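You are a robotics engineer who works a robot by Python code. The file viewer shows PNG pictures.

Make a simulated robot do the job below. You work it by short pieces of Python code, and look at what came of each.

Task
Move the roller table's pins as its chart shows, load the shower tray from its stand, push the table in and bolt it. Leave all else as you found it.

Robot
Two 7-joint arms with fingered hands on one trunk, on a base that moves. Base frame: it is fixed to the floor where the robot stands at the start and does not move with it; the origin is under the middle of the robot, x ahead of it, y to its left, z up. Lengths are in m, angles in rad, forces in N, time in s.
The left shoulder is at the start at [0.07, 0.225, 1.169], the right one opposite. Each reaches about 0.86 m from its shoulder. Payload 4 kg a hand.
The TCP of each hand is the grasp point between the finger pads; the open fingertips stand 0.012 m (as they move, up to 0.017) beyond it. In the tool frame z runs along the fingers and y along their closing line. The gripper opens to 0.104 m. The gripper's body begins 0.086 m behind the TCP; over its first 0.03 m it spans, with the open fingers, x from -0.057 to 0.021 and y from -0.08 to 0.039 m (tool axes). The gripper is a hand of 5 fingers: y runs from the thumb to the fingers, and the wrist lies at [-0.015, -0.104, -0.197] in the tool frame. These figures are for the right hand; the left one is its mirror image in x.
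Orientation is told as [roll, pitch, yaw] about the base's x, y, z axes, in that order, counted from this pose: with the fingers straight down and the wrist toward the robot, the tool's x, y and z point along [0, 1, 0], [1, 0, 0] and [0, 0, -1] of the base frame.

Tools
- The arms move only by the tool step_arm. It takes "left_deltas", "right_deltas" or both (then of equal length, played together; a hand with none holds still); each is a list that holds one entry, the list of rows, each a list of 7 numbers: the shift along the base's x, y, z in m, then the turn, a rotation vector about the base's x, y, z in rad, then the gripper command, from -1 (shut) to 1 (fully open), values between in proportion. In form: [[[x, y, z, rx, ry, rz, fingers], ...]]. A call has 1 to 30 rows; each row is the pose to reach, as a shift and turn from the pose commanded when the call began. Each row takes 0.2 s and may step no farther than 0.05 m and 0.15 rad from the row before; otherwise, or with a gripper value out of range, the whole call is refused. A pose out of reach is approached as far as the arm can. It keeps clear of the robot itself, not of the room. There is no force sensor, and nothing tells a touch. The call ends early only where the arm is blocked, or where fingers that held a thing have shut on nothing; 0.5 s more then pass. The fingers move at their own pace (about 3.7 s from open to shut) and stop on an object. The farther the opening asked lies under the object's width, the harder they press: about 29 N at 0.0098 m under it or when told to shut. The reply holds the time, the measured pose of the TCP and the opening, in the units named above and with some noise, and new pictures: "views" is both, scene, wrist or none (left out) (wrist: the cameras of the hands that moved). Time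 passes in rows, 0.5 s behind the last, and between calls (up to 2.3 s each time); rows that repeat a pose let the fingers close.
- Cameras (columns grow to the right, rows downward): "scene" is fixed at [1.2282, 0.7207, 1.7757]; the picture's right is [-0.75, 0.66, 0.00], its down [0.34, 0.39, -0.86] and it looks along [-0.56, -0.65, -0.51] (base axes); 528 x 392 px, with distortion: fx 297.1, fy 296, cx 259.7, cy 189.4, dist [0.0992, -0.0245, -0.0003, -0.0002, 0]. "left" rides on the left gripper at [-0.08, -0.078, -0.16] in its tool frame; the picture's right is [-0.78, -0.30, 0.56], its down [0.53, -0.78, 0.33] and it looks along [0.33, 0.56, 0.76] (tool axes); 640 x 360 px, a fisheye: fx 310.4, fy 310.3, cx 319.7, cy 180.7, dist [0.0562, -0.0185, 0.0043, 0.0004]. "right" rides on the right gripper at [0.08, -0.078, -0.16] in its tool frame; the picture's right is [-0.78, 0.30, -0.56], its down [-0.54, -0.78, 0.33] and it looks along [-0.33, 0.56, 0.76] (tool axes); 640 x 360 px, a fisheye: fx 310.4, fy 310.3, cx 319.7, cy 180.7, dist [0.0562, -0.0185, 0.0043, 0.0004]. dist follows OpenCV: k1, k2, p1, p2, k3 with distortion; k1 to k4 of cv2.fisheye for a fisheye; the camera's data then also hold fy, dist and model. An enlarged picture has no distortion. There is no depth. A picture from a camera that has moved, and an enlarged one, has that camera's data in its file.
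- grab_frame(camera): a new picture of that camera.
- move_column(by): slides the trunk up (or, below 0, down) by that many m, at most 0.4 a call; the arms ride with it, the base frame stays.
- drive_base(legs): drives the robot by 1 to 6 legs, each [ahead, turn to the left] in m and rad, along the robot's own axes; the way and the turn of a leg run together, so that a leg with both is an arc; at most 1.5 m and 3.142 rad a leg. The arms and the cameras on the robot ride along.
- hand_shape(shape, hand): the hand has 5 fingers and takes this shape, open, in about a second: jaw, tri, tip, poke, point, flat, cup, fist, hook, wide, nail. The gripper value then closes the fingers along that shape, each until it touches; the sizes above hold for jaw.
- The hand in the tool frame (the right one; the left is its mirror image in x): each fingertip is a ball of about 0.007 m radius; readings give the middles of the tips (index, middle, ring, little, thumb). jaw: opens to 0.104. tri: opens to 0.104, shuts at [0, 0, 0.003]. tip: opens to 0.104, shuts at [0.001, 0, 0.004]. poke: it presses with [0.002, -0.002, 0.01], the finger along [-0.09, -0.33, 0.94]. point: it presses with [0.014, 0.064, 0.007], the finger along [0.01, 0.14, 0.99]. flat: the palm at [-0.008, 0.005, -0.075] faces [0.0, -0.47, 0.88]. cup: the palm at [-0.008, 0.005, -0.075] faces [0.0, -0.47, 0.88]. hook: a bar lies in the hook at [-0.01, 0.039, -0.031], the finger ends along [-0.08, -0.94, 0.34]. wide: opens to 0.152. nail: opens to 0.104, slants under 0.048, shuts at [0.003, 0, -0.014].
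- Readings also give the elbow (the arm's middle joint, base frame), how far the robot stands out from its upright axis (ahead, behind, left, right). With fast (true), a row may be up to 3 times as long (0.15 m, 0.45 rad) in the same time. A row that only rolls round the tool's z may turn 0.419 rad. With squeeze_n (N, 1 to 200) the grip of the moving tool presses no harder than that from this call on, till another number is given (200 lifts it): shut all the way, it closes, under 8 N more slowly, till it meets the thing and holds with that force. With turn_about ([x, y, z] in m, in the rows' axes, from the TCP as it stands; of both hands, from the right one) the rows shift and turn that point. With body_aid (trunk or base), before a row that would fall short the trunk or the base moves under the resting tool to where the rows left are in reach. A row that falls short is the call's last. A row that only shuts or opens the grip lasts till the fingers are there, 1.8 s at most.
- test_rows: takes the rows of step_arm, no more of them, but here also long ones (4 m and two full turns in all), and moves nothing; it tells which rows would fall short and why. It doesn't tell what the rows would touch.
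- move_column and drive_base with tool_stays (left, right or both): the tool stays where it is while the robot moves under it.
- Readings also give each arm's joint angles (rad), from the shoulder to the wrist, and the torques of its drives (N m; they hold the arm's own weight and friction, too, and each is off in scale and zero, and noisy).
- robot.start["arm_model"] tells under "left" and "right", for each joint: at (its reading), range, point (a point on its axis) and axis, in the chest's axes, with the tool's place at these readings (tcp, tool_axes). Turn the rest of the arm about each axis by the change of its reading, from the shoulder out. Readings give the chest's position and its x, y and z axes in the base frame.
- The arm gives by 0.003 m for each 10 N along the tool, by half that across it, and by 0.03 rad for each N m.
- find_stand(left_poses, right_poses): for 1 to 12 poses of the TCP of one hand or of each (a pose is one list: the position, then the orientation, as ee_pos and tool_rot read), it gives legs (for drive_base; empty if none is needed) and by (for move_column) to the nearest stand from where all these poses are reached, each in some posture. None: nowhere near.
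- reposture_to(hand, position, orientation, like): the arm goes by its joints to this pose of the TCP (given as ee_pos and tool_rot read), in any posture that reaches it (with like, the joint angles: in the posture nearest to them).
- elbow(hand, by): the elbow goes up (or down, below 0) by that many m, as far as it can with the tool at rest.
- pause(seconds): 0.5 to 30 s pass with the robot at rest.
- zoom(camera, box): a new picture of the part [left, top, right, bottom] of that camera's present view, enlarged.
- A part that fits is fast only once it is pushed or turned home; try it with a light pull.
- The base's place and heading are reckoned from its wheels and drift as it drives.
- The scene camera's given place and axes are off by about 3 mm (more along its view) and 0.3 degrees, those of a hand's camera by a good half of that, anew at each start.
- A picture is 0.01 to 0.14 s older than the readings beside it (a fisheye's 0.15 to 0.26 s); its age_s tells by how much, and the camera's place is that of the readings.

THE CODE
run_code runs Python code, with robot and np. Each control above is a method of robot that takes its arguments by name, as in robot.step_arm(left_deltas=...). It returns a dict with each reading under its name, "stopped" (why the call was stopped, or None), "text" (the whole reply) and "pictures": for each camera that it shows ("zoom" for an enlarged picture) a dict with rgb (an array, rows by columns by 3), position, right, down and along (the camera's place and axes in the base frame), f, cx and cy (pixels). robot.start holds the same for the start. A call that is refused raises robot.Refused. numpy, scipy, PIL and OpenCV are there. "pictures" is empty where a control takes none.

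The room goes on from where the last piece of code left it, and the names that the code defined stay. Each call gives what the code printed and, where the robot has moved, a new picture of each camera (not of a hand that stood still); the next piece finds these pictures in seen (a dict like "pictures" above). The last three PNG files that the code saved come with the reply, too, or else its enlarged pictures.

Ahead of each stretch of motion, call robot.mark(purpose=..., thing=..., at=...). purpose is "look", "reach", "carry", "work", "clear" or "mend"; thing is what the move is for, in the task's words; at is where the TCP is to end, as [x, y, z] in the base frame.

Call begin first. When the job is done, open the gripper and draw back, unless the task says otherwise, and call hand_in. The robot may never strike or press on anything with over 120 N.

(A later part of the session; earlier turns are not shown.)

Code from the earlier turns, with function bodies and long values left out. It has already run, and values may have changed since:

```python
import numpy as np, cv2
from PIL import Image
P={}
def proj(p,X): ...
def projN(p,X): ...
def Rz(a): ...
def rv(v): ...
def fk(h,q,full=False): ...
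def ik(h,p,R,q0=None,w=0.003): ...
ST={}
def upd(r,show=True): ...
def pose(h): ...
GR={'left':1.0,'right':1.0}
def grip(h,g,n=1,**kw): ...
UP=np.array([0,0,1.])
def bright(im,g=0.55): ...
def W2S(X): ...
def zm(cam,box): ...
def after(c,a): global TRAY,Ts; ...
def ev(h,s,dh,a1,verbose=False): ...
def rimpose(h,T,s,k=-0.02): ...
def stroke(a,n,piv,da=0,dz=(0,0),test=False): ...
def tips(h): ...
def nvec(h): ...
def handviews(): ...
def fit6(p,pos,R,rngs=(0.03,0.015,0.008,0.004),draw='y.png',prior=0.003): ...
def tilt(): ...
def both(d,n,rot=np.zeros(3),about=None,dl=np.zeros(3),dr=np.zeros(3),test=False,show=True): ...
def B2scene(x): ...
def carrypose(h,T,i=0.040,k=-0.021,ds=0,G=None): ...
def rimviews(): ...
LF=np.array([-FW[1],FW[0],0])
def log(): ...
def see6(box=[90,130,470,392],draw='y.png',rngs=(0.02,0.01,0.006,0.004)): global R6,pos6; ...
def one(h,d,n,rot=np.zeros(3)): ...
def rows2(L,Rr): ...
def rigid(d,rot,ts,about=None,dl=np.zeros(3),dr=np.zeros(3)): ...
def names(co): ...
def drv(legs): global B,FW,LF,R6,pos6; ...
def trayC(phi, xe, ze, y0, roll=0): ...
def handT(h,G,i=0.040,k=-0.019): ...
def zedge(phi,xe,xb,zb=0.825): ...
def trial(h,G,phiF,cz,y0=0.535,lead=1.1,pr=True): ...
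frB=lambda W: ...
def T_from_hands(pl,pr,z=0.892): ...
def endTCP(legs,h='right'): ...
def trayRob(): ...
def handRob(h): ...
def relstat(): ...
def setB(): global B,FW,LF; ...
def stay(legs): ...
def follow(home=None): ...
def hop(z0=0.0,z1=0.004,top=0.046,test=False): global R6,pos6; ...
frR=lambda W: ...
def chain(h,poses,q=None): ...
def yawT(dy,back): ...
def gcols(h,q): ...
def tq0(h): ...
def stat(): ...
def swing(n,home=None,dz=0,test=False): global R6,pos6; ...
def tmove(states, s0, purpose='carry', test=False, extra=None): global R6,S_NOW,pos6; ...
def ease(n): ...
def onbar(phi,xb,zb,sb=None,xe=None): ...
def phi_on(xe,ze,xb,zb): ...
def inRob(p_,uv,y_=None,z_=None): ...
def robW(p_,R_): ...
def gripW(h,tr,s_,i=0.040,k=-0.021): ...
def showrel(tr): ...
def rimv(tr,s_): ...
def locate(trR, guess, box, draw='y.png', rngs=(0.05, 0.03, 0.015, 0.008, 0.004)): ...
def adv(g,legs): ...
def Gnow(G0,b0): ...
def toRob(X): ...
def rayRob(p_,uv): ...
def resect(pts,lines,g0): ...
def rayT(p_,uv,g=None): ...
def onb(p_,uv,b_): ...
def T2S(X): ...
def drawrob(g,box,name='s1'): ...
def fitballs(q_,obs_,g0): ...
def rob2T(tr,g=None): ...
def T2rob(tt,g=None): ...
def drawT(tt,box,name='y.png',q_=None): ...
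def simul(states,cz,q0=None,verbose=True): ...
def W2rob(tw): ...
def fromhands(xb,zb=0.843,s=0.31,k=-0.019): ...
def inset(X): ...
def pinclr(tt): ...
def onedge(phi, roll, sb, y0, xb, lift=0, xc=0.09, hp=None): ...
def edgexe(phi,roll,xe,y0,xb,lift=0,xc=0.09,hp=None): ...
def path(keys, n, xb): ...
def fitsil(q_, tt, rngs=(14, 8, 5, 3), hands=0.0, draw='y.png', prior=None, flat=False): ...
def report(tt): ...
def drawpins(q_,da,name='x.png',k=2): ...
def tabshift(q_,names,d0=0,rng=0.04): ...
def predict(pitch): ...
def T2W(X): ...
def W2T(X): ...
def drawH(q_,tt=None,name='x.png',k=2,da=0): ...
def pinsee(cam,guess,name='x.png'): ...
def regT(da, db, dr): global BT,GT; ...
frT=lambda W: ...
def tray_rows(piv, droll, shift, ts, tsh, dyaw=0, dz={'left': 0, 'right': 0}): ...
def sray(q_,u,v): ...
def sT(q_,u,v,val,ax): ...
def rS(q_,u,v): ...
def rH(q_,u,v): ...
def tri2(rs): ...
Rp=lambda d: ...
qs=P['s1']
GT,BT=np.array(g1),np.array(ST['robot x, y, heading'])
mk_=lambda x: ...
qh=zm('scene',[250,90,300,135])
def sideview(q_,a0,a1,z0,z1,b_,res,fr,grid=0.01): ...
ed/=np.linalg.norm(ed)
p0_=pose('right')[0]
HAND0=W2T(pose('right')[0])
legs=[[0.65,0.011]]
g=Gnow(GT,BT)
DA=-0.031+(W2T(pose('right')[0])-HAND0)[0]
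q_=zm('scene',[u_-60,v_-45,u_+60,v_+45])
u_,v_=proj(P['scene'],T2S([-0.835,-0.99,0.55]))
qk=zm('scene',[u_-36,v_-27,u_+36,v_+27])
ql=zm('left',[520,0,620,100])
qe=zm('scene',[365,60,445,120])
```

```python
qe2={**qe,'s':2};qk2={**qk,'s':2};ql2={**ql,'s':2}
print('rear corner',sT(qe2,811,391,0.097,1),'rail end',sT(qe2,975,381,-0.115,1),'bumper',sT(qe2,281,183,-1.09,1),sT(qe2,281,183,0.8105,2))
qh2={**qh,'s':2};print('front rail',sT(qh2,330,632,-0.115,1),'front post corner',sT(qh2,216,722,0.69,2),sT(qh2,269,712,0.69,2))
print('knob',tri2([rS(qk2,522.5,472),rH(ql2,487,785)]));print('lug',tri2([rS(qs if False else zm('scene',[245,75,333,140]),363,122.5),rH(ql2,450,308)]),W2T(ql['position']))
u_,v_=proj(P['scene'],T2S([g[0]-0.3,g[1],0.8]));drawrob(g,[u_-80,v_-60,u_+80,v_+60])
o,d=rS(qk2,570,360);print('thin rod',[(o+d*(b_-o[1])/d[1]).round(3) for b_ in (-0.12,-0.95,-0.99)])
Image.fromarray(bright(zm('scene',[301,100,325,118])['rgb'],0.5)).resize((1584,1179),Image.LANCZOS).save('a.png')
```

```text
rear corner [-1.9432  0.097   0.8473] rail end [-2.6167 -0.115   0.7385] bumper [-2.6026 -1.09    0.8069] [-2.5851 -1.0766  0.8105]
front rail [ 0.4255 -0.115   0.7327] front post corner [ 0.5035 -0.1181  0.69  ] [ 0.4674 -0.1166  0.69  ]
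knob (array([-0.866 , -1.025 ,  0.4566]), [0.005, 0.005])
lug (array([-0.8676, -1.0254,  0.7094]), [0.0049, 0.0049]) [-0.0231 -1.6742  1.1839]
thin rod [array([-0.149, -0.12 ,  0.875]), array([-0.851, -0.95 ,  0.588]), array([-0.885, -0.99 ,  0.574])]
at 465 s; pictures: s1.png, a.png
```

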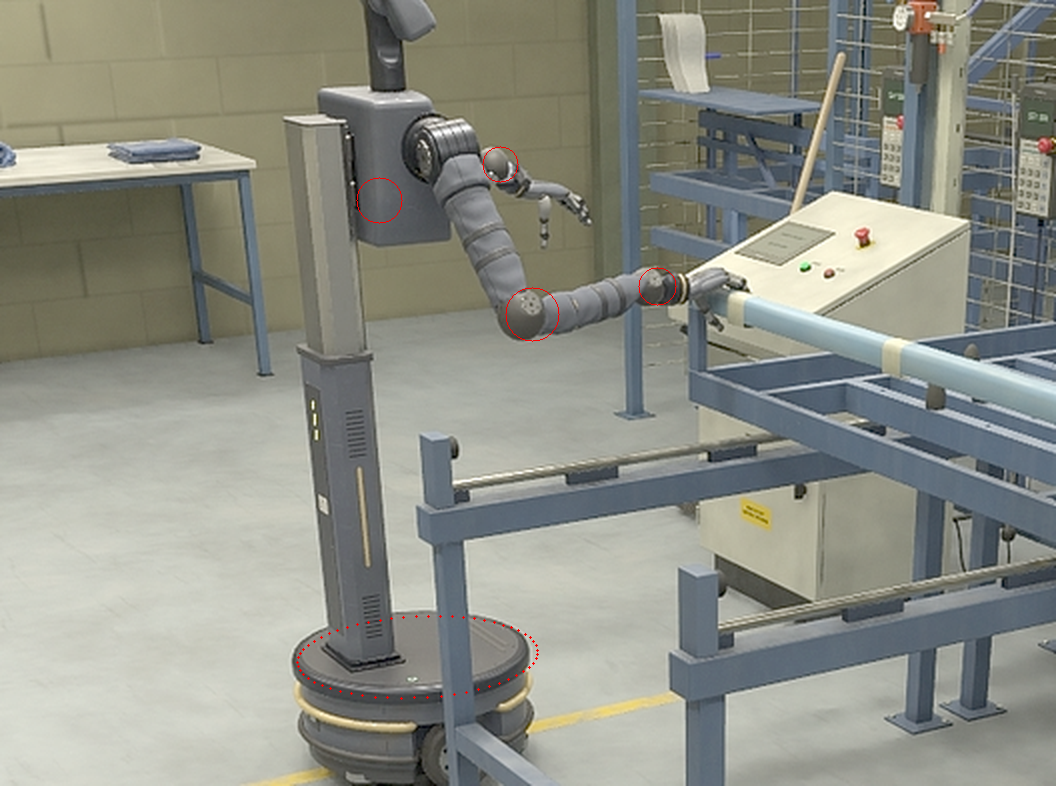

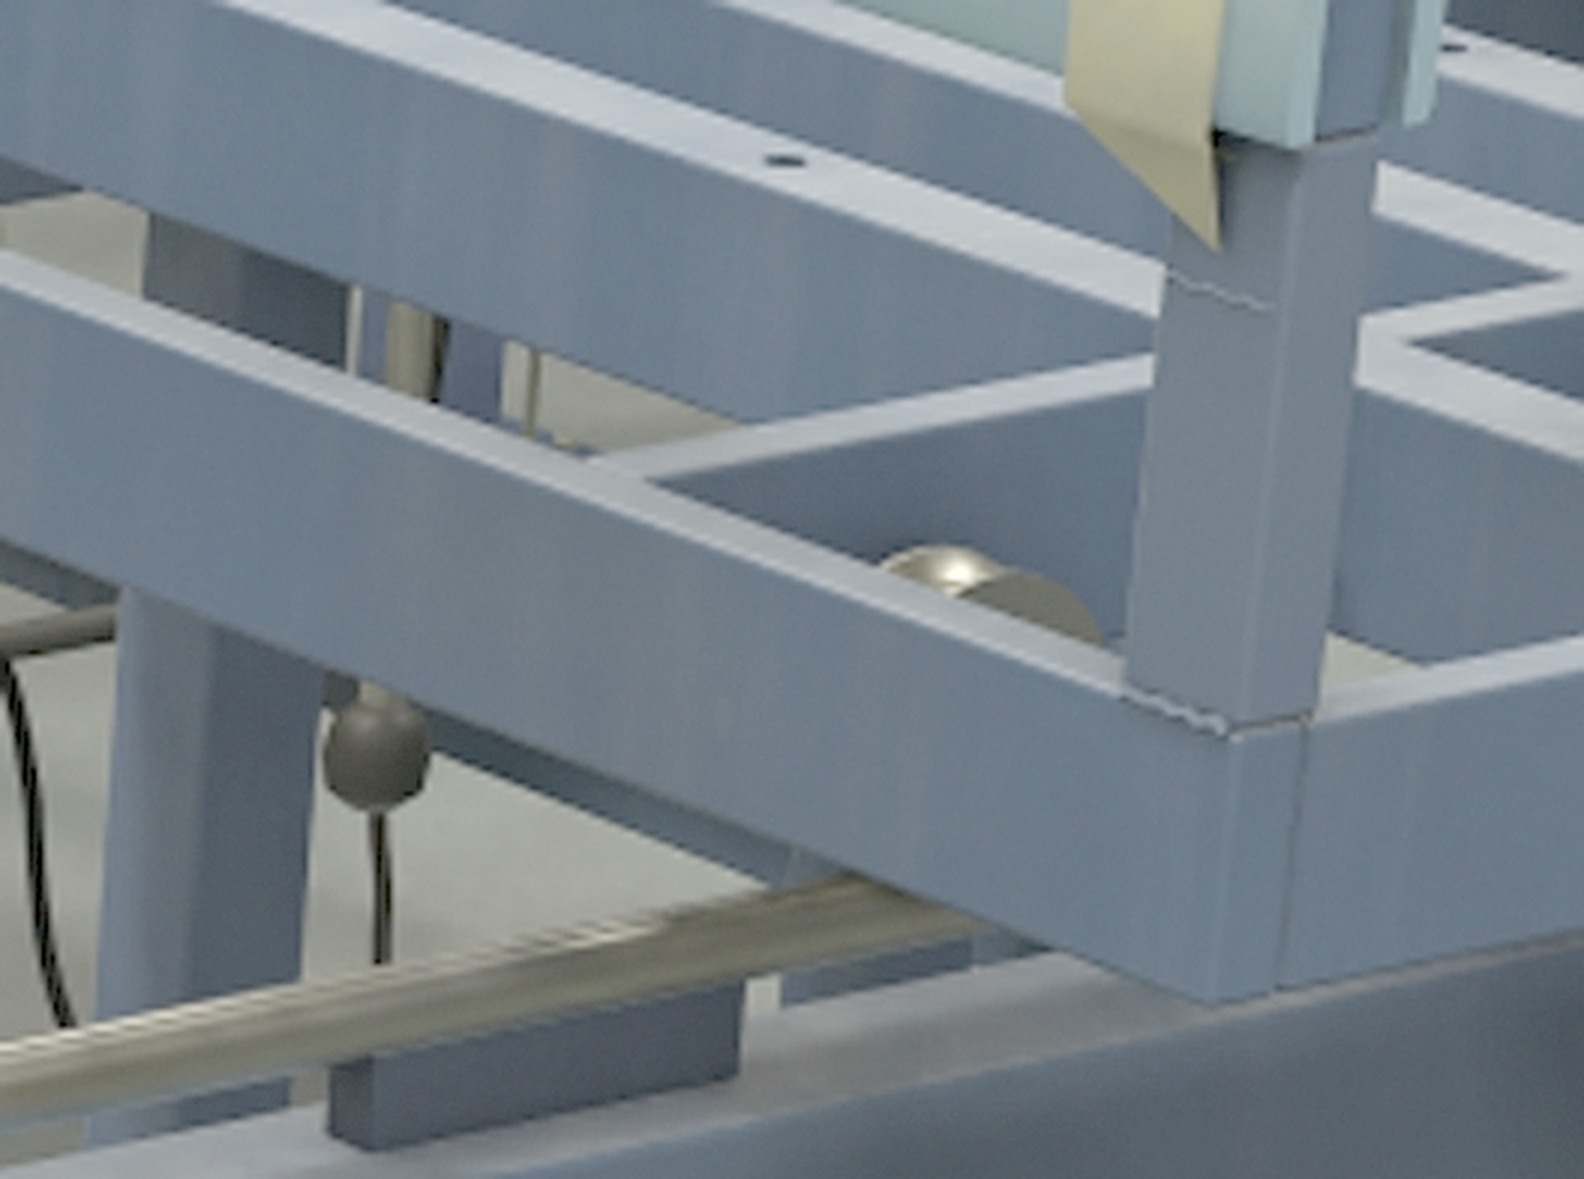

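```python
regT(-0.015,0,0);HAND0[0]+=0.0
legs=[[0.63,-0.004]]
robot.mark(purpose="work",thing="roller table",at=endTCP(legs))
drv(legs);g=Gnow(GT,BT);print(g+[0,0,np.pi],W2T(pose('right')[0])-HAND0)
DA=-0.031+(W2T(pose('right')[0])-HAND0)[0]
u_,v_=proj(P['scene'],T2S([DA+0.15,-0.3,0.85]));q_=zm('scene',[u_-60,v_-45,u_+60,v_+45]);print(DA,tabshift(q_,['H1','H2','H3'],DA));drawpins(q_,DA)
u_,v_=proj(P['scene'],T2S([-0.835,-0.99,0.66]));qk=zm('scene',[u_-36,v_-27,u_+36,v_+27]);Image.fromarray(bright(qk['rgb'],0.5)).resize((1056,786),Image.LANCZOS).save('a.png')
```

```text
robot in table [ 0.4146 -1.5223 -1.5677]
t 484.7 stopped None base [-1.7045, -2.8611, 2.987] chest [-1.7015, -2.8621, 1.3011]
left [-2.2831, -3.01, 1.06] [-0.007, -0.354, 2.989] w 0.1009 elbow [-1.9642, -3.2996, 1.1241] q [0.515, 0.906, -0.635, 2.192, 0.304, -1.241, 0.93] tq [7.25, 3.71, 6.73, 2.59, -0.78, 0.99, 0.1]
right [-2.2803, -2.4336, 0.9792] [-0.011, -0.787, 3.009] w 0.0685 elbow [-1.758, -2.4469, 1.0277] q [0.108, 0.572, -0.166, 1.681, -0.065, -0.309, 0.648] tq [10.99, 15.9, 6.62, 3.59, -0.79, 0.06, -0.16]
tilt (-0.0009, -0.0016) col [-0.796, 0.144] hands in chest [array([ 0.5515,  0.2365, -0.2412]), array([ 0.6378, -0.3332, -0.3231])]
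wrench [array([ 2.2,  1.4,  0.3, -0.4,  0.6, -0.7]), array([  6.3, -11.7,  -2.5,   0.4,  -0.1,   0.9])]
dt 19.7 moved 0.6437 turn -0.001
[]
[0.0573, 0.0595, 0.0587, 0.0551, -0.0598]
[0.0427, 0.0027, 0.0244, 0.033, -0.0435]
[-0.2291 -1.5187  0.0021] [-1.2522 -0.0086  0.0013]
-1.2831743871331591 {'H1': (-1.2624, 0.84), 'H2': (-1.2653, 0.86), 'H3': (-1.2674, 0.93)}
at 485 s; pictures: scene, right, left, x.png, a.png
```

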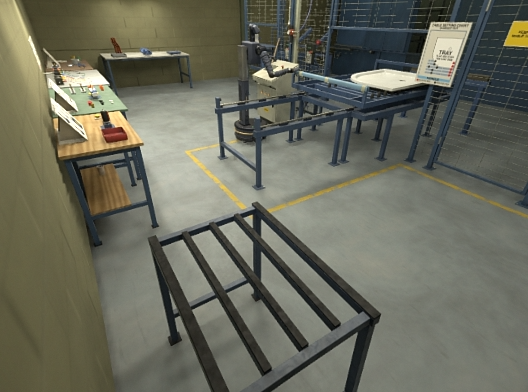

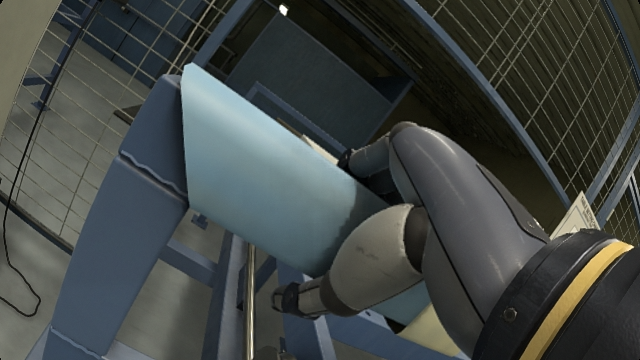

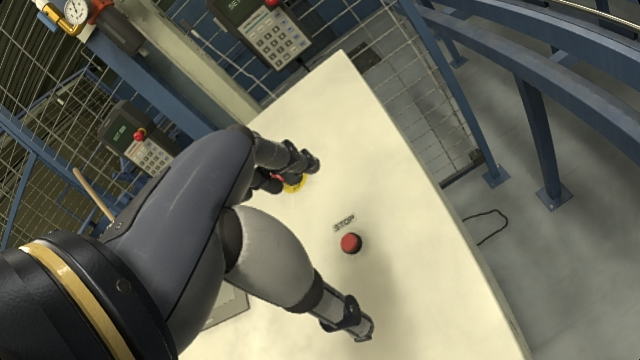

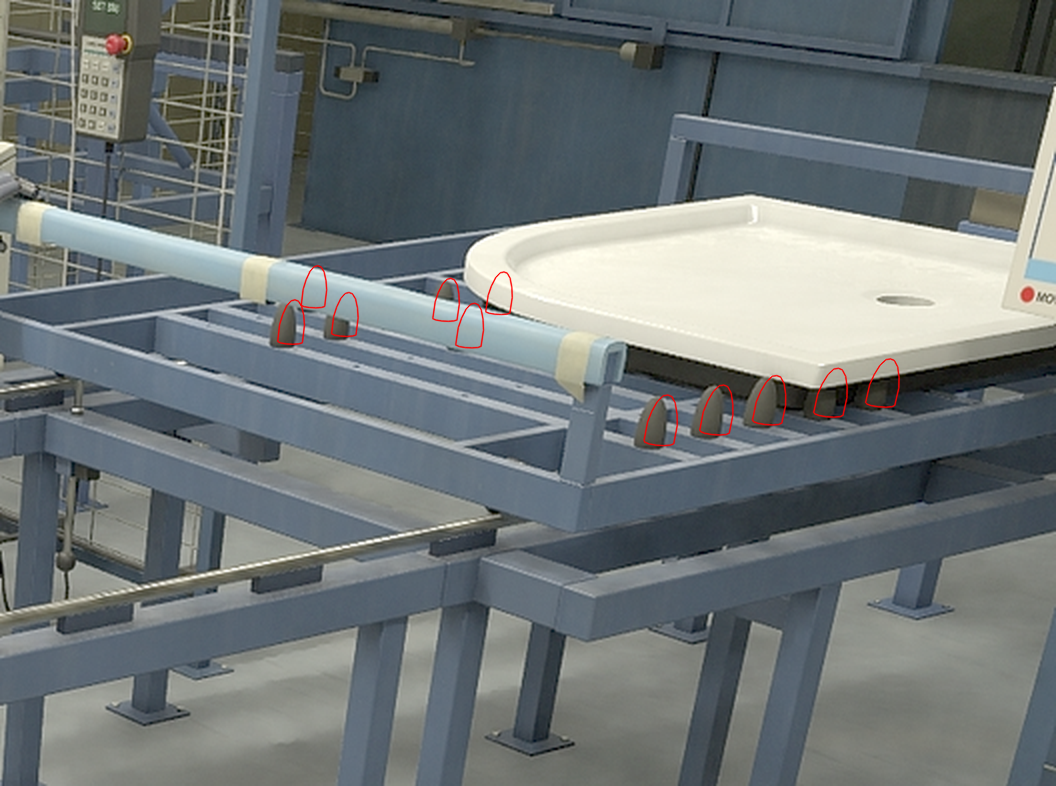

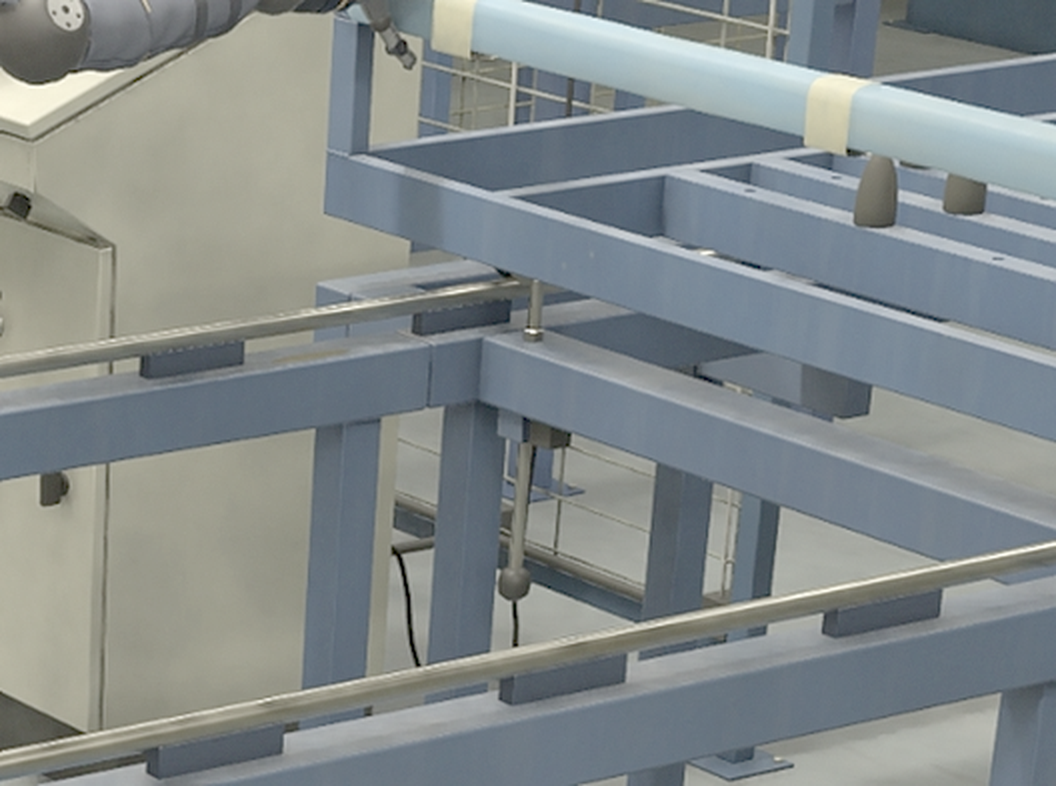

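```python
regT(-0.018,0,0)
P['left']=robot.grab_frame(camera='left')['pictures']['left'];P['right']=robot.grab_frame(camera='right')['pictures']['right']
for c in ['left','right']: print(c,projN(P[c],T2W([[-2.6,-1.11,0.81],[-0.855,-1.02,0.75],[-0.855,-1.02,0.45]])))
u_,v_=proj(P['scene'],T2S([-0.835,-0.99,0.62]));qk=zm('scene',[u_-18,v_-14,u_+18,v_+14]);Image.fromarray(bright(qk['rgb'],0.45)).resize((1320,982),Image.LANCZOS).save('a.png')
Image.fromarray(bright(zm('left',[330,0,450,70])['rgb'],0.5)).resize((1000,1000),Image.LANCZOS).save('b.png')
Image.fromarray(bright(zm('right',[210,40,330,160])['rgb'],0.5)).resize((1000,1000),Image.LANCZOS).save('c.png')
```

```text
robot in table [-0.2111 -1.5187 -1.5687]
left [[405.9212 -35.8749]
 [747.4915  50.6696]
 [722.6362 156.5848]]
right [[263.1468 128.1584]
 [306.76   441.4183]
 [201.7825 500.739 ]]
at 485 s; pictures: a.png, b.png, c.png
```

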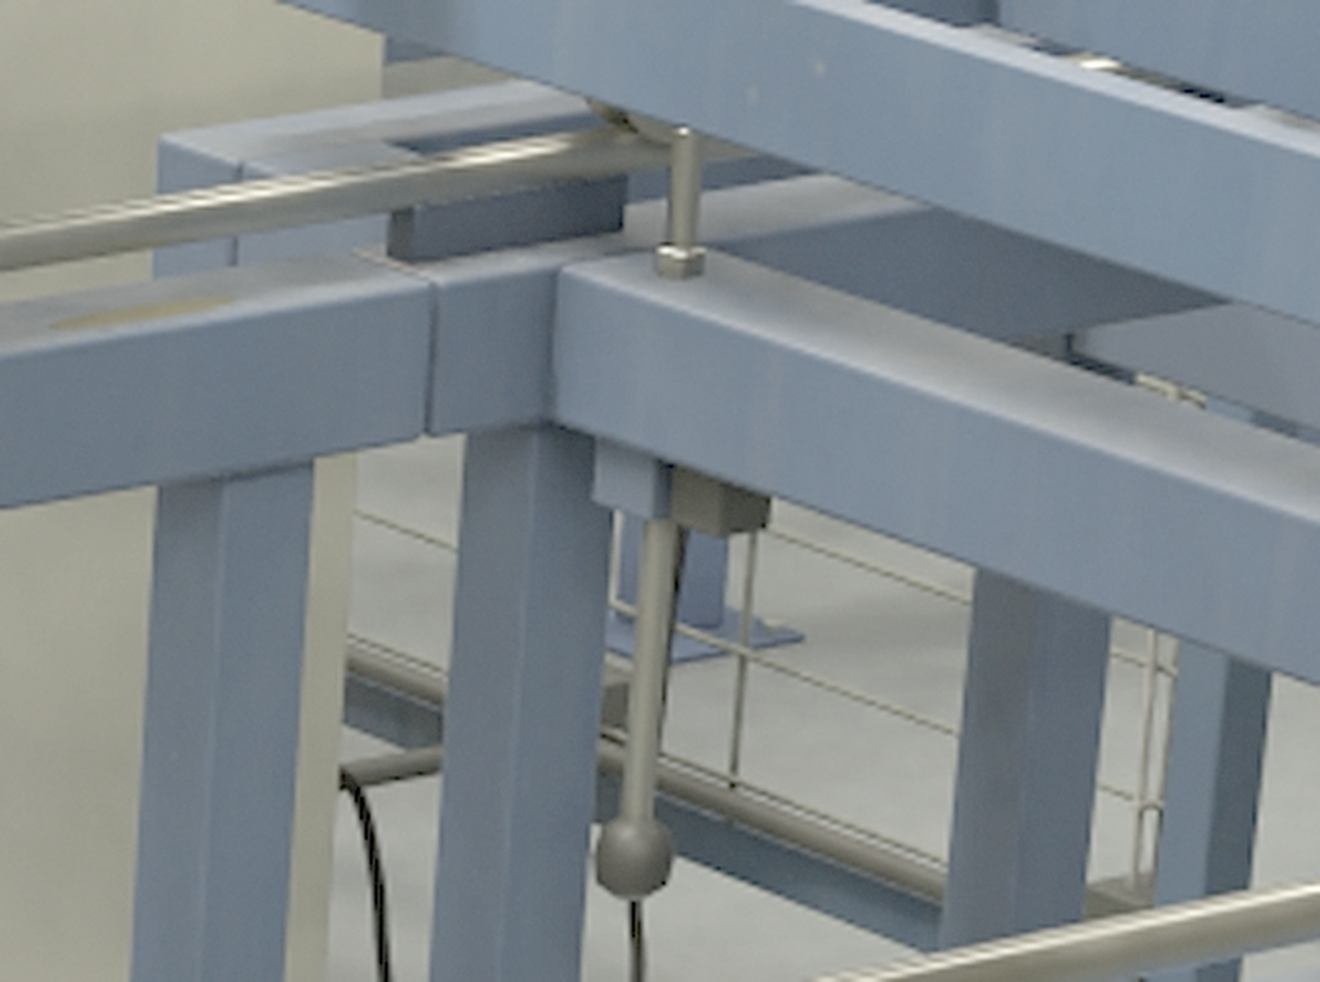

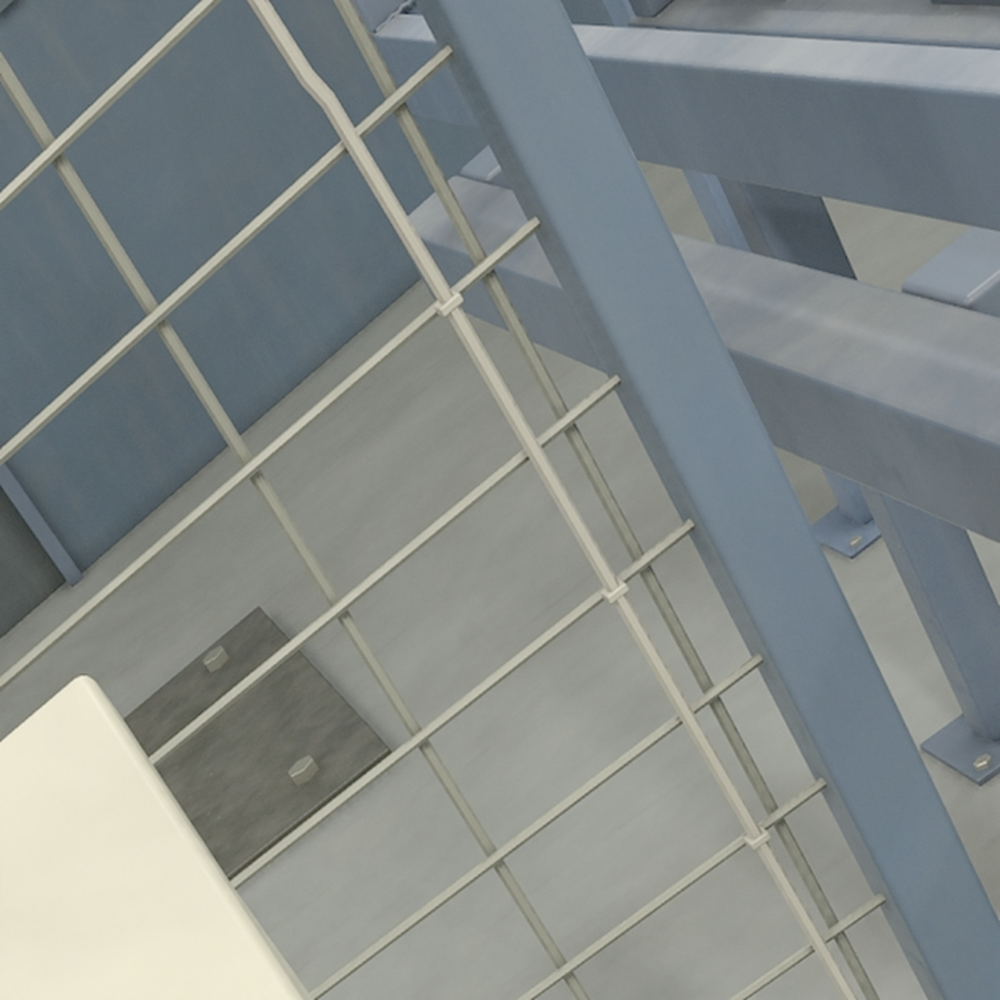

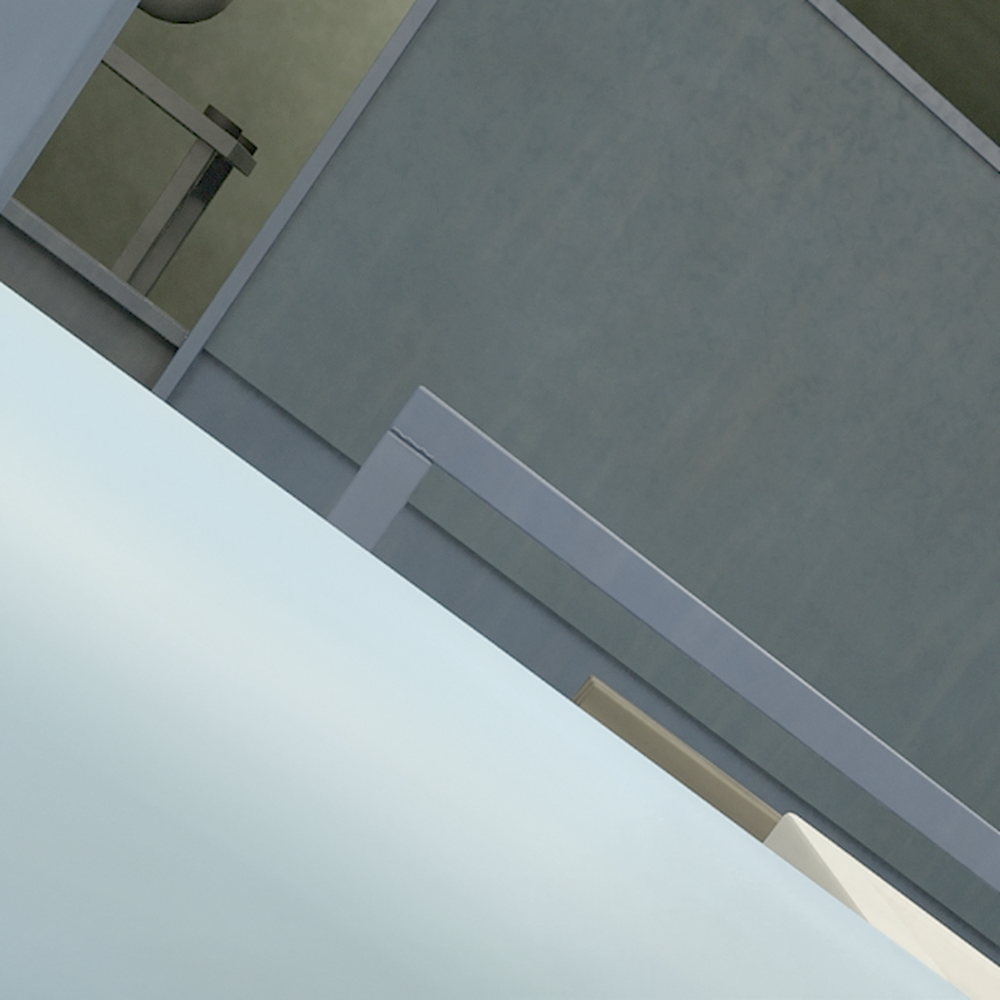

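```python
qk2={**qk,'s':2.5}
print('lug base',sT(qk2,681,270,0.69,2),sT(qk2,681,270,0.695,2),'beam corner',sT(qk2,563,270,0.69,2),'table top front',sT(qk2,1000,67,0.843,2),'bottom',sT(qk2,800,168,0.773,2),'rail',sT(qk2,500,160,0.733,2))
setB();p0_=pose('right')[0];ed=T2W([-1,0,0])-T2W([0,0,0])
robot.mark(purpose="work",thing="roller table",at=[float(x) for x in p0_+ed*0.036])
upd(robot.step_arm(right_deltas=[[[*map(float,ed*0.036*t+LF*0.006*t),0,0,0,-1] for t in ease(10)]]));log();stat();print('moved',(pose('right')[0]-p0_)@ed,[t[1] for t in ST['right_fingertips']])
BOXP=[u_+40-0,v_-32,u_+100,v_+13]
def tshift():
    u_,v_=proj(P['scene'],T2S([-1.2,0,0.87]));return tabshift(zm('scene',[u_-44,v_-33,u_+44,v_+33]),['H1','H2','H3'],-1.31,0.06)
print(tshift())
```

```text
lug base [-0.8909 -1.0565  0.69  ] [-0.8774 -1.0402  0.695 ] beam corner [-0.8483 -1.0823  0.69  ] table top front [-0.7878 -0.7497  0.843 ] bottom [-0.8142 -0.8947  0.773 ] rail [-0.8293 -1.1058  0.733 ]
t 486.8 stopped None base [-1.7041, -2.8611, 2.985] chest [-1.6933, -2.8618, 1.3013]
left [-2.2753, -3.0103, 1.0639] [-0.003, -0.362, 2.989] w 0.1009 elbow [-1.9629, -3.3042, 1.1269] q [0.511, 0.909, -0.634, 2.194, 0.305, -1.239, 0.932] tq [7.28, 3.55, 6.77, 2.45, -0.79, 1.02, 0.09]
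right [-2.3002, -2.4325, 0.9791] [-0.005, -0.795, 3.0] w 0.0671 elbow [-1.7866, -2.4512, 1.0276] q [0.195, 0.543, -0.206, 1.585, -0.063, -0.291, 0.632] tq [22.15, 5.29, 3.4, 7.91, -0.54, 3.37, -0.04]
tilt (-0.0071, 0.0009) col [-0.796, 0.144] hands in chest [array([ 0.5499,  0.2375, -0.2415]), array([ 0.6643, -0.3293, -0.3267])]
wrench [array([ 3. ,  1.2,  0.2, -0.4,  0.7, -0.7]), array([41.1,  5.4, -5.2, -0.1, -1. , -0.2])]
moved 0.019827870978209875 [0.039, 0.0008, 0.0244, 0.033, -0.0451]
{'H1': (-1.2797, 0.88), 'H2': (-1.2817, 0.91), 'H3': (-1.2836, 0.95)}
at 487 s; pictures: scene, right, left, 913_zoom.png
```

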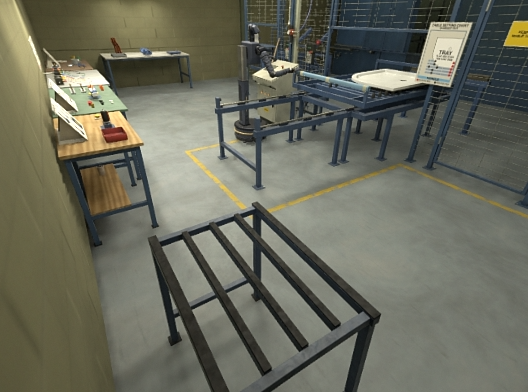

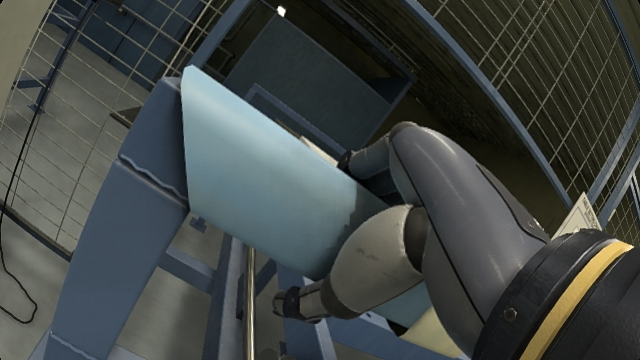

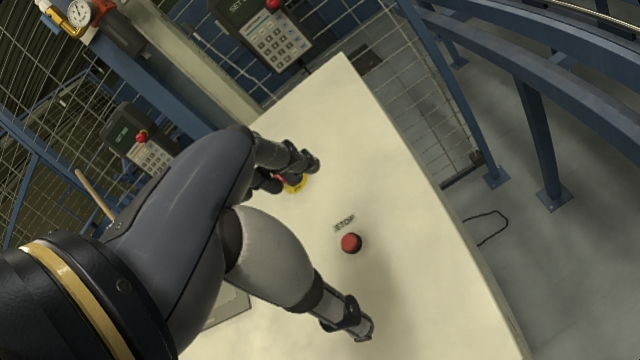

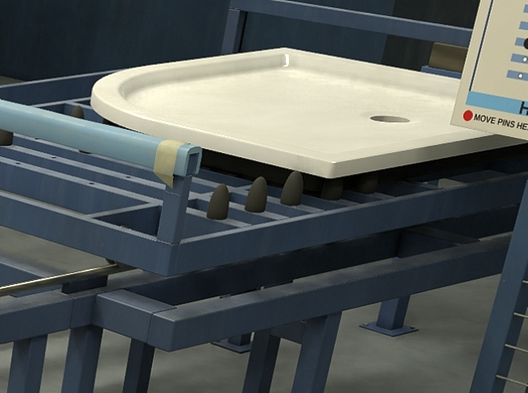

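```python
robot.mark(purpose="clear",thing="roller table's handle",at=[float(x) for x in pose('right')[0]])
upd(robot.step_arm(right_deltas=[[[*map(float,-ed*0.014*t),0,0,0,1.0] for t in ease(6)]]));GR['right']=1.0;log();stat();print(tshift())
def boxd(X,lo,hi): return np.linalg.norm(np.maximum(0,np.maximum(np.array(lo)-X,X-np.array(hi))),axis=-1)
ENV={'beam':([-2.7,-1.14,0.62],[0.55,-1.075,0.695]),'rail':([-2.7,-1.12,0.69],[0.5,-1.095,0.748]),'cross':([-0.90,-1.36,0.62],[-0.83,-0.14,0.695]),'outer':([-2.7,-1.37,0.62],[-0.82,-1.29,0.695]),'L1':([-0.73,-1.14,0],[-0.665,-1.075,0.62]),'L2':([-0.90,-1.14,0],[-0.835,-1.075,0.62]),'table':([-2.6,-1.30,0.77],[-0.82,0.1,0.845]),'handle':([-0.87,-1.30,0.84],[-0.812,0.1,1.025]),'console':([-1.4,-2.5,0],[-0.79,-1.88,0.98])}
def armpts(h,q):
    p,R_,pts,_=fk(h,q,True);o=[]
    for t in np.linspace(0,1,9): o.append((pts[1]+(pts[3]-pts[1])*t,0.066 if t<0.3 else 0.054,'upper'))
    for t in np.linspace(0,1,9): o.append((pts[3]+(pts[5]-pts[3])*t,0.045,'fore'))
    sx=1 if h=='right' else -1
    for X,r_,n in [([-0.012,-0.06,-0.147],0.04,'cuff'),([0.08,-0.078,-0.16],0.03,'cam'),([-0.015,0,-0.085],0.042,'palm')]: o.append((p+R_@(np.array(X)*[sx,1,1]),r_,n))
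    return o
def clear(h,q,g,cz):
    o=armpts(h,q);X=(np.array([x[0] for x in o])+[0,0,cz])@Rz(g[2]).T+[g[0],g[1],0];r_=np.array([x[1] for x in o]);best=(9,)
    for n,(lo,hi) in ENV.items():
        d=boxd(X,lo,hi)-r_;i=d.argmin()
        if d[i]<best[0]: best=(round(float(d[i]),3),o[i][2],n)
    return best
def bodyclr(g,cz):
    X=np.array([[x,y,cz+z] for x in (-0.05,0.17) for y in (-0.125,0.125) for z in (-0.19,-0.1,0)]+[[x,y,0.66] for x in (-0.2,-0.06) for y in (-0.08,0.08)])@Rz(g[2]).T+[g[0],g[1],0]
    return round(min(boxd(X,*b).min() for b in ENV.values()),3),round(float(boxd(np.array([g[0],g[1],0]),[-0.76,-1.175,0],[-0.635,-1.04,0])-0.275),3)
def Rshake(yw,dn):
    # right hand, thumb side up; tool z toward -a, yawed toward -b by yw, the hand's axis dipping by dn
    z_=np.array([-np.cos(yw),-np.sin(yw),0]);R_=np.c_[UP,np.cross(z_,UP),z_];ax=R_@np.array([0,0.104,0.197]);ax/=np.linalg.norm(ax);return rv(np.cross(UP,ax)*dn)@R_
KN=np.array([-0.868,-1.03,0.452])
def ikT(h,p_,R_,g,cz,q0):
    pr,Rr_=T2rob((np.array(p_),R_),g);return ik(h,pr-[0,0,cz],Rr_,q0)
for g_ in [(-0.40,-1.475,0.45),(-0.37,-1.42,0.5),(-0.33,-1.36,0.4),(-0.33,-1.34,0.1),(-0.38,-1.40,0.0)]:
    g_=np.array([g_[0],g_[1],-np.pi-g_[2]]);print(g_,bodyclr(g_,0.9))
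    for yw,dn in [(50,20),(60,35),(75,35)]:
        for q0 in ([0.3,0.6,-0.2,1.2,-1.0,-0.3,0.3],[0.3,1.1,-0.8,1.2,0,-0.3,0]):
            q,e_,pts=ikT('right',KN,Rshake(np.radians(yw),np.radians(dn)),g_,0.9,q0);print('  ',yw,dn,q.round(2),round(e_,3),clear('right',q,g_,0.9))
```

```text
t 489.7 stopped None base [-1.7045, -2.8611, 2.987] chest [-1.701, -2.8606, 1.302]
left [-2.2823, -3.0083, 1.0598] [-0.004, -0.355, 2.989] w 0.1009 elbow [-1.9649, -3.3016, 1.1248] q [0.515, 0.904, -0.635, 2.192, 0.304, -1.241, 0.93] tq [6.94, 3.62, 6.67, 2.35, -0.81, 1.05, 0.1]
right [-2.3024, -2.4343, 0.9736] [-0.012, -0.788, 3.008] w 0.0969 elbow [-1.7775, -2.4543, 1.024] q [0.175, 0.541, -0.195, 1.604, -0.07, -0.291, 0.627] tq [13.86, 10.69, 3.77, 9.71, -0.06, 2.29, 0.21]
tilt (0.0002, 0.0005) col [-0.796, 0.144] hands in chest [array([ 0.5516,  0.2356, -0.2422]), array([ 0.6601, -0.3284, -0.3281])]
wrench [array([ 2.9,  1.5, -0.6, -0.4,  0.5, -0.8]), array([ 0.7, -0.4,  3.8,  0.3, -0.4,  0.4])]
{'H1': (-1.2797, 0.88), 'H2': (-1.2818, 0.9), 'H3': (-1.2831, 0.95)}
[-0.4    -1.475  -3.5916] (np.float64(0.149), 0.106)
   50 20 [ 0.37 -0.05  0.59  1.06  1.04 -1.11 -0.13] 0.0 (-0.008, 'fore', 'beam')
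   50 20 [ 0.74  0.74 -1.45  1.07  0.55  0.4   2.05] 0.0 (-0.014, 'upper', 'rail')
   60 35 [ 0.45  0.03  0.44  1.08  0.8  -1.24  0.03] 0.0 (-0.035, 'upper', 'beam')
   60 35 [ 0.41  0.42 -0.27  1.08  1.38 -0.86  0.26] 0.0 (-0.054, 'upper', 'beam')
   75 35 [ 0.68  0.05  0.64  0.74  0.62 -1.42 -0.28] 0.0 (-0.054, 'upper', 'beam')
   75 35 [ 0.6   0.32 -0.14  0.74  1.36 -1.17 -0.11] 0.0 (-0.054, 'upper', 'beam')
[-0.37   -1.42   -3.6416] (np.float64(0.09), 0.086)
   50 20 [ 0.36 -0.14  0.43  1.07  1.02 -0.98 -0.09] 0.0 (-0.03, 'upper', 'beam')
   50 20 [ 0.77  0.6  -1.47  1.07  0.67  0.29  1.89] 0.0 (0.004, 'upper', 'rail')
   60 35 [ 0.45 -0.08  0.3   1.08  0.74 -1.13  0.11] 0.0 (-0.054, 'upper', 'beam')
   60 35 [ 0.47  0.31 -0.39  1.08  1.26 -0.79  0.37] 0.0 (-0.05, 'upper', 'beam')
   75 35 [ 0.68 -0.08  0.53  0.76  0.61 -1.33 -0.22] 0.0 (-0.054, 'upper', 'beam')
   75 35 [ 0.63  0.2  -0.23  0.76  1.29 -1.08 -0.03] 0.0 (-0.053, 'upper', 'rail')
[-0.33   -1.36   -3.5416] (np.float64(0.041), 0.082)
   50 20 [ 0.27 -0.14  0.3   1.16  1.06 -0.82  0.01] 0.0 (-0.054, 'upper', 'beam')
   50 20 [ 0.63  0.57 -1.23  1.16  0.9   0.14  1.52] 0.0 (0.029, 'upper', 'rail')
   60 35 [ 0.37 -0.06  0.19  1.17  0.75 -1.02  0.26] 0.0 (-0.054, 'upper', 'beam')
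   60 35 [ 0.43  0.33 -0.47  1.17  1.16 -0.67  0.59] 0.0 (-0.008, 'upper', 'rail')
   75 35 [ 0.58 -0.1   0.42  0.91  0.68 -1.26 -0.08] 0.0 (-0.054, 'upper', 'beam')
   75 35 [ 0.56  0.23 -0.3   0.91  1.3  -0.96  0.13] 0.0 (-0.011, 'upper', 'rail')
[-0.33   -1.34   -3.2416] (np.float64(0.061), 0.072)
   50 20 [ 0.06  0.69 -0.51  1.43  0.41  0.03  1.78] 0.0 (0.029, 'upper', 'rail')
   50 20 [ 0.08  0.72 -0.57  1.43  1.08  0.06  1.15] 0.0 (0.031, 'upper', 'rail')
   60 35 [ 0.08  0.2   0.23  1.47  0.92 -0.91  0.5 ] 0.0 (-0.041, 'upper', 'beam')
   60 35 [ 0.13  0.71 -0.41  1.47  1.15 -0.44  0.93] 0.0 (0.013, 'cam', 'cross')
   75 35 [ 0.26  0.12  0.44  1.28  0.93 -1.25  0.11] 0.0 (-0.045, 'upper', 'beam')
   75 35 [ 0.21  0.59 -0.23  1.28  1.48 -0.78  0.32] 0.0 (-0.004, 'cam', 'cross')
[-0.38   -1.4    -3.1416] (np.float64(0.136), 0.065)
   50 20 [-0.28  0.84 -0.25  1.49  0.34  0.2   1.94] 0.0 (0.005, 'upper', 'rail')
   50 20 [-0.17  1.   -0.53  1.49  1.05  0.31  1.39] 0.0 (0.027, 'upper', 'rail')
   60 35 [-0.08  0.22  0.55  1.54  1.07 -1.05  0.32] 0.0 (-0.054, 'upper', 'beam')
   60 35 [-0.25  0.76 -0.    1.54  1.49 -0.48  0.56] 0.0 (-0.006, 'upper', 'rail')
   75 35 [ 0.12  0.21  0.69  1.35  1.04 -1.39  0.03] 0.0 (-0.054, 'upper', 'beam')
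   75 35 [-0.09  0.66  0.11  1.35  1.62 -0.88  0.17] 0.0 (-0.022, 'upper', 'rail')
at 490 s; pictures: scene, right, left, 916_zoom.png
```

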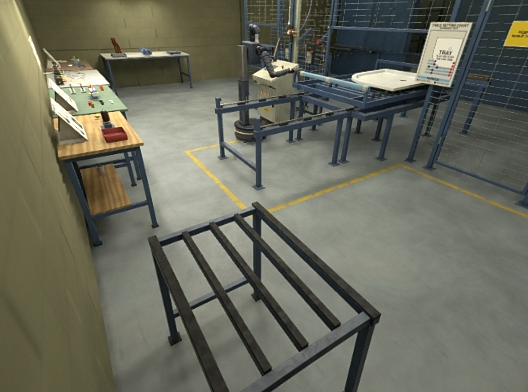

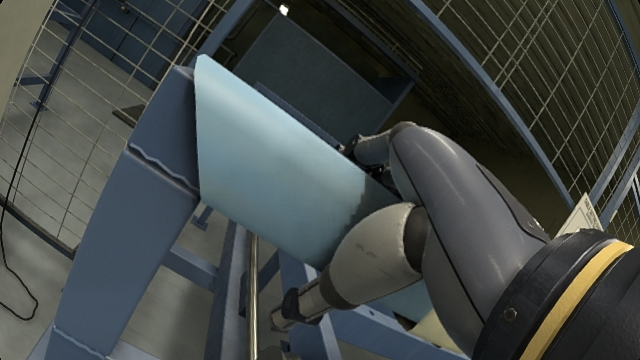

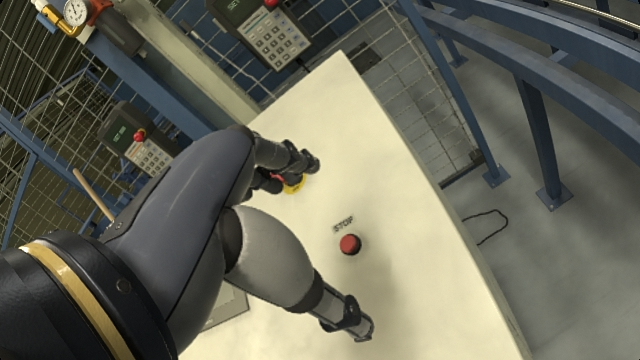

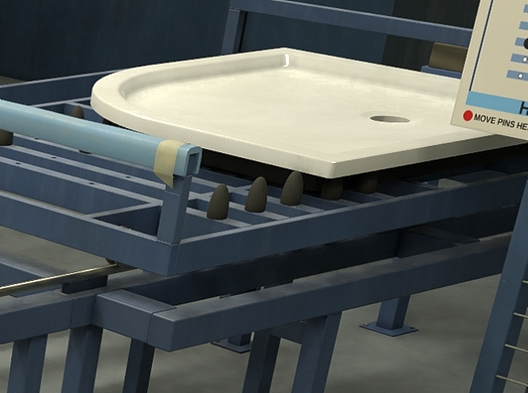

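```python
def sweep(h,p_,R_,g,cz):
    out=[]
    for q0 in ([0.5,0.3,0.3,1.0,0.8,-0.6,0],[0.6,0.6,-0.2,1.0,1.0,-0.4,0.3],[0.7,0.9,-0.7,1.0,1.2,-0.4,0.6],[0.9,1.1,-1.2,1.0,1.3,-0.3,0.9]):
        q,e_,pts=ikT(h,p_,R_,g,cz,q0);out.append((round(e_,3),round(q[3],2),round(pts[3][2]+cz,2),*clear(h,q,g,cz)))
    return ' | '.join(' '.join(map(str,o)) for o in out)
for a_,b_,th,cz in [(-0.211,-1.519,0,0.56),(-0.30,-1.519,0,0.56),(-0.30,-1.49,0.3,0.56),(-0.28,-1.42,0.3,0.56),(-0.30,-1.40,0.6,0.54),(-0.33,-1.40,0.9,0.54),(-0.25,-1.36,0.0,0.54),(-0.3,-1.30,0,0.88),(-0.3,-1.28,-0.2,0.88)]:
    g_=np.array([a_,b_,-np.pi-th]);print(g_,cz,bodyclr(g_,cz))
    for yw,dn in [(35,0),(45,0),(55,0)] if cz<0.7 else [(50,15),(60,20)]: print('  ',yw,dn,sweep('right',KN,Rshake(np.radians(yw),np.radians(dn)),g_,cz))
```

```text
[-0.211  -1.519  -3.1416] 0.56 (np.float64(0.261), 0.271)
   35 0 0.0 1.56 0.29 0.019 fore L1 | 0.0 1.56 0.3 0.03 fore L1 | 0.0 1.56 0.5 0.03 fore L1 | 0.0 1.56 0.52 0.027 upper beam
   45 0 0.0 1.41 0.31 0.044 fore L1 | 0.0 1.41 0.33 0.061 fore L1 | 0.0 1.41 0.37 0.066 fore L1 | 0.0 1.41 0.52 0.025 upper beam
   55 0 0.0 1.22 0.33 0.058 fore L1 | 0.0 1.22 0.35 0.074 palm L2 | 0.0 1.22 0.37 0.074 palm L2 | 0.0 1.22 0.39 0.07 upper beam
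[-0.3    -1.519  -3.1416] 0.56 (np.float64(0.261), 0.205)
   35 0 0.0 1.84 0.26 0.017 fore L1 | 0.0 1.84 0.27 0.028 fore L1 | 0.0 1.84 0.58 -0.004 upper beam | 0.0 1.84 0.57 0.001 upper beam
   45 0 0.0 1.7 0.28 0.039 fore L1 | 0.0 1.7 0.3 0.058 fore L1 | 0.001 1.7 0.5 0.034 upper beam | 0.0 1.7 0.57 0.002 upper beam
   55 0 0.0 1.54 0.3 0.052 fore L1 | 0.0 1.54 0.31 0.074 palm L2 | 0.0 1.54 0.33 0.074 palm L2 | 0.0 1.54 0.56 0.008 upper beam
[-0.3    -1.49   -3.4416] 0.56 (np.float64(0.19), 0.185)
   35 0 0.0 1.73 0.28 0.019 fore L1 | 0.0 1.73 0.28 0.03 fore L1 | 0.0 1.73 0.3 0.03 fore L1 | 0.0 1.73 0.5 0.016 upper beam
   45 0 0.0 1.6 0.29 0.044 fore L1 | 0.0 1.6 0.31 0.061 upper beam | 0.0 1.6 0.38 0.047 upper beam | 0.0 1.6 0.42 0.037 upper beam
   55 0 0.0 1.44 0.31 0.061 fore L1 | 0.0 1.44 0.33 0.059 upper beam | 0.0 1.44 0.36 0.053 upper beam | 0.0 1.44 0.38 0.049 upper beam
[-0.28   -1.42   -3.4416] 0.56 (np.float64(0.126), 0.156)
   35 0 0.0 1.81 0.28 0.009 upper beam | 0.0 1.81 0.27 0.009 upper beam | 0.0 1.81 0.27 0.009 upper beam | 0.0 1.81 0.5 0.002 upper beam
   45 0 0.0 1.71 0.28 0.009 upper beam | 0.0 1.7 0.29 0.009 upper beam | 0.0 1.7 0.32 0.009 upper beam | 0.0 1.7 0.5 0.002 upper beam
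   55 0 0.0 1.57 0.29 0.009 upper beam | 0.0 1.57 0.32 0.009 upper beam | 0.0 1.57 0.36 0.009 upper beam | 0.0 1.57 0.39 0.009 upper beam
[-0.3    -1.4    -3.7416] 0.54 (np.float64(0.101), 0.129)
   35 0 0.0 1.66 0.28 0.021 upper beam | 0.0 1.66 0.27 0.021 upper beam | 0.0 1.66 0.27 0.021 upper beam | 0.0 1.66 0.5 0.019 upper beam
   45 0 0.0 1.55 0.29 0.021 upper beam | 0.0 1.55 0.29 0.021 upper beam | 0.0 1.55 0.31 0.021 upper beam | 0.0 1.55 0.5 0.019 upper beam
   55 0 0.0 1.41 0.3 0.021 upper beam | 0.0 1.41 0.31 0.021 upper beam | 0.0 1.41 0.35 0.021 upper beam | 0.0 1.41 0.38 0.021 upper beam
[-0.33   -1.4    -4.0416] 0.54 (np.float64(0.094), 0.104)
   35 0 0.0 1.46 0.29 0.029 fore L1 | 0.0 1.46 0.29 0.03 fore L1 | 0.0 1.46 0.3 0.03 fore L1 | 0.0 1.46 0.5 0.023 upper beam
   45 0 0.0 1.34 0.31 0.037 upper beam | 0.0 1.34 0.31 0.037 upper beam | 0.0 1.34 0.34 0.037 upper beam | 0.0 1.33 0.47 0.028 upper beam
   55 0 0.0 1.16 0.33 0.037 upper beam | 0.0 1.16 0.33 0.037 upper beam | 0.0 1.16 0.35 0.037 upper beam | 0.0 1.16 0.37 0.037 upper beam
[-0.25   -1.36   -3.1416] 0.54 (np.float64(0.124), 0.152)
   35 0 0.0 2.05 0.26 0.014 upper beam | 0.0 2.05 0.23 0.014 upper beam | 0.0 2.05 0.23 0.014 upper beam | 0.0 2.05 0.5 0.014 upper beam
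   45 0 0.0 1.96 0.25 0.014 upper beam | 0.0 1.96 0.24 0.014 upper beam | 0.0 1.96 0.26 0.014 upper beam | 0.0 1.96 0.5 0.014 upper beam
   55 0 0.0 1.84 0.25 0.014 upper beam | 0.0 1.84 0.28 0.014 upper beam | 0.0 1.84 0.33 0.014 upper beam | 0.0 1.84 0.5 0.014 upper beam
[-0.3    -1.3    -3.1416] 0.88 (np.float64(0.035), 0.083)
   50 15 0.0 1.47 0.55 -0.054 upper beam | 0.0 1.47 0.56 0.001 upper beam | 0.0 1.47 0.63 0.034 upper rail | 0.0 1.47 0.68 0.051 upper rail
   60 20 0.0 1.43 0.55 -0.035 upper beam | 0.0 1.43 0.58 0.011 upper rail | 0.0 1.43 0.69 0.053 upper rail | 0.0 1.43 0.71 0.054 cam cross
[-0.3    -1.28   -2.9416] 0.88 (np.float64(0.008), 0.076)
   50 15 0.0 1.59 0.55 -0.054 upper beam | 0.0 1.59 0.57 0.001 upper beam | 0.0 1.59 0.64 0.041 upper rail | 0.0 1.59 0.72 0.06 upper rail
   60 20 0.0 1.56 0.55 -0.032 upper beam | 0.0 1.56 0.58 0.014 upper rail | 0.0 1.56 0.7 0.054 cam cross | 0.0 1.56 0.75 0.054 cam cross
at 490 s; pictures: none, as the robot has not moved
```

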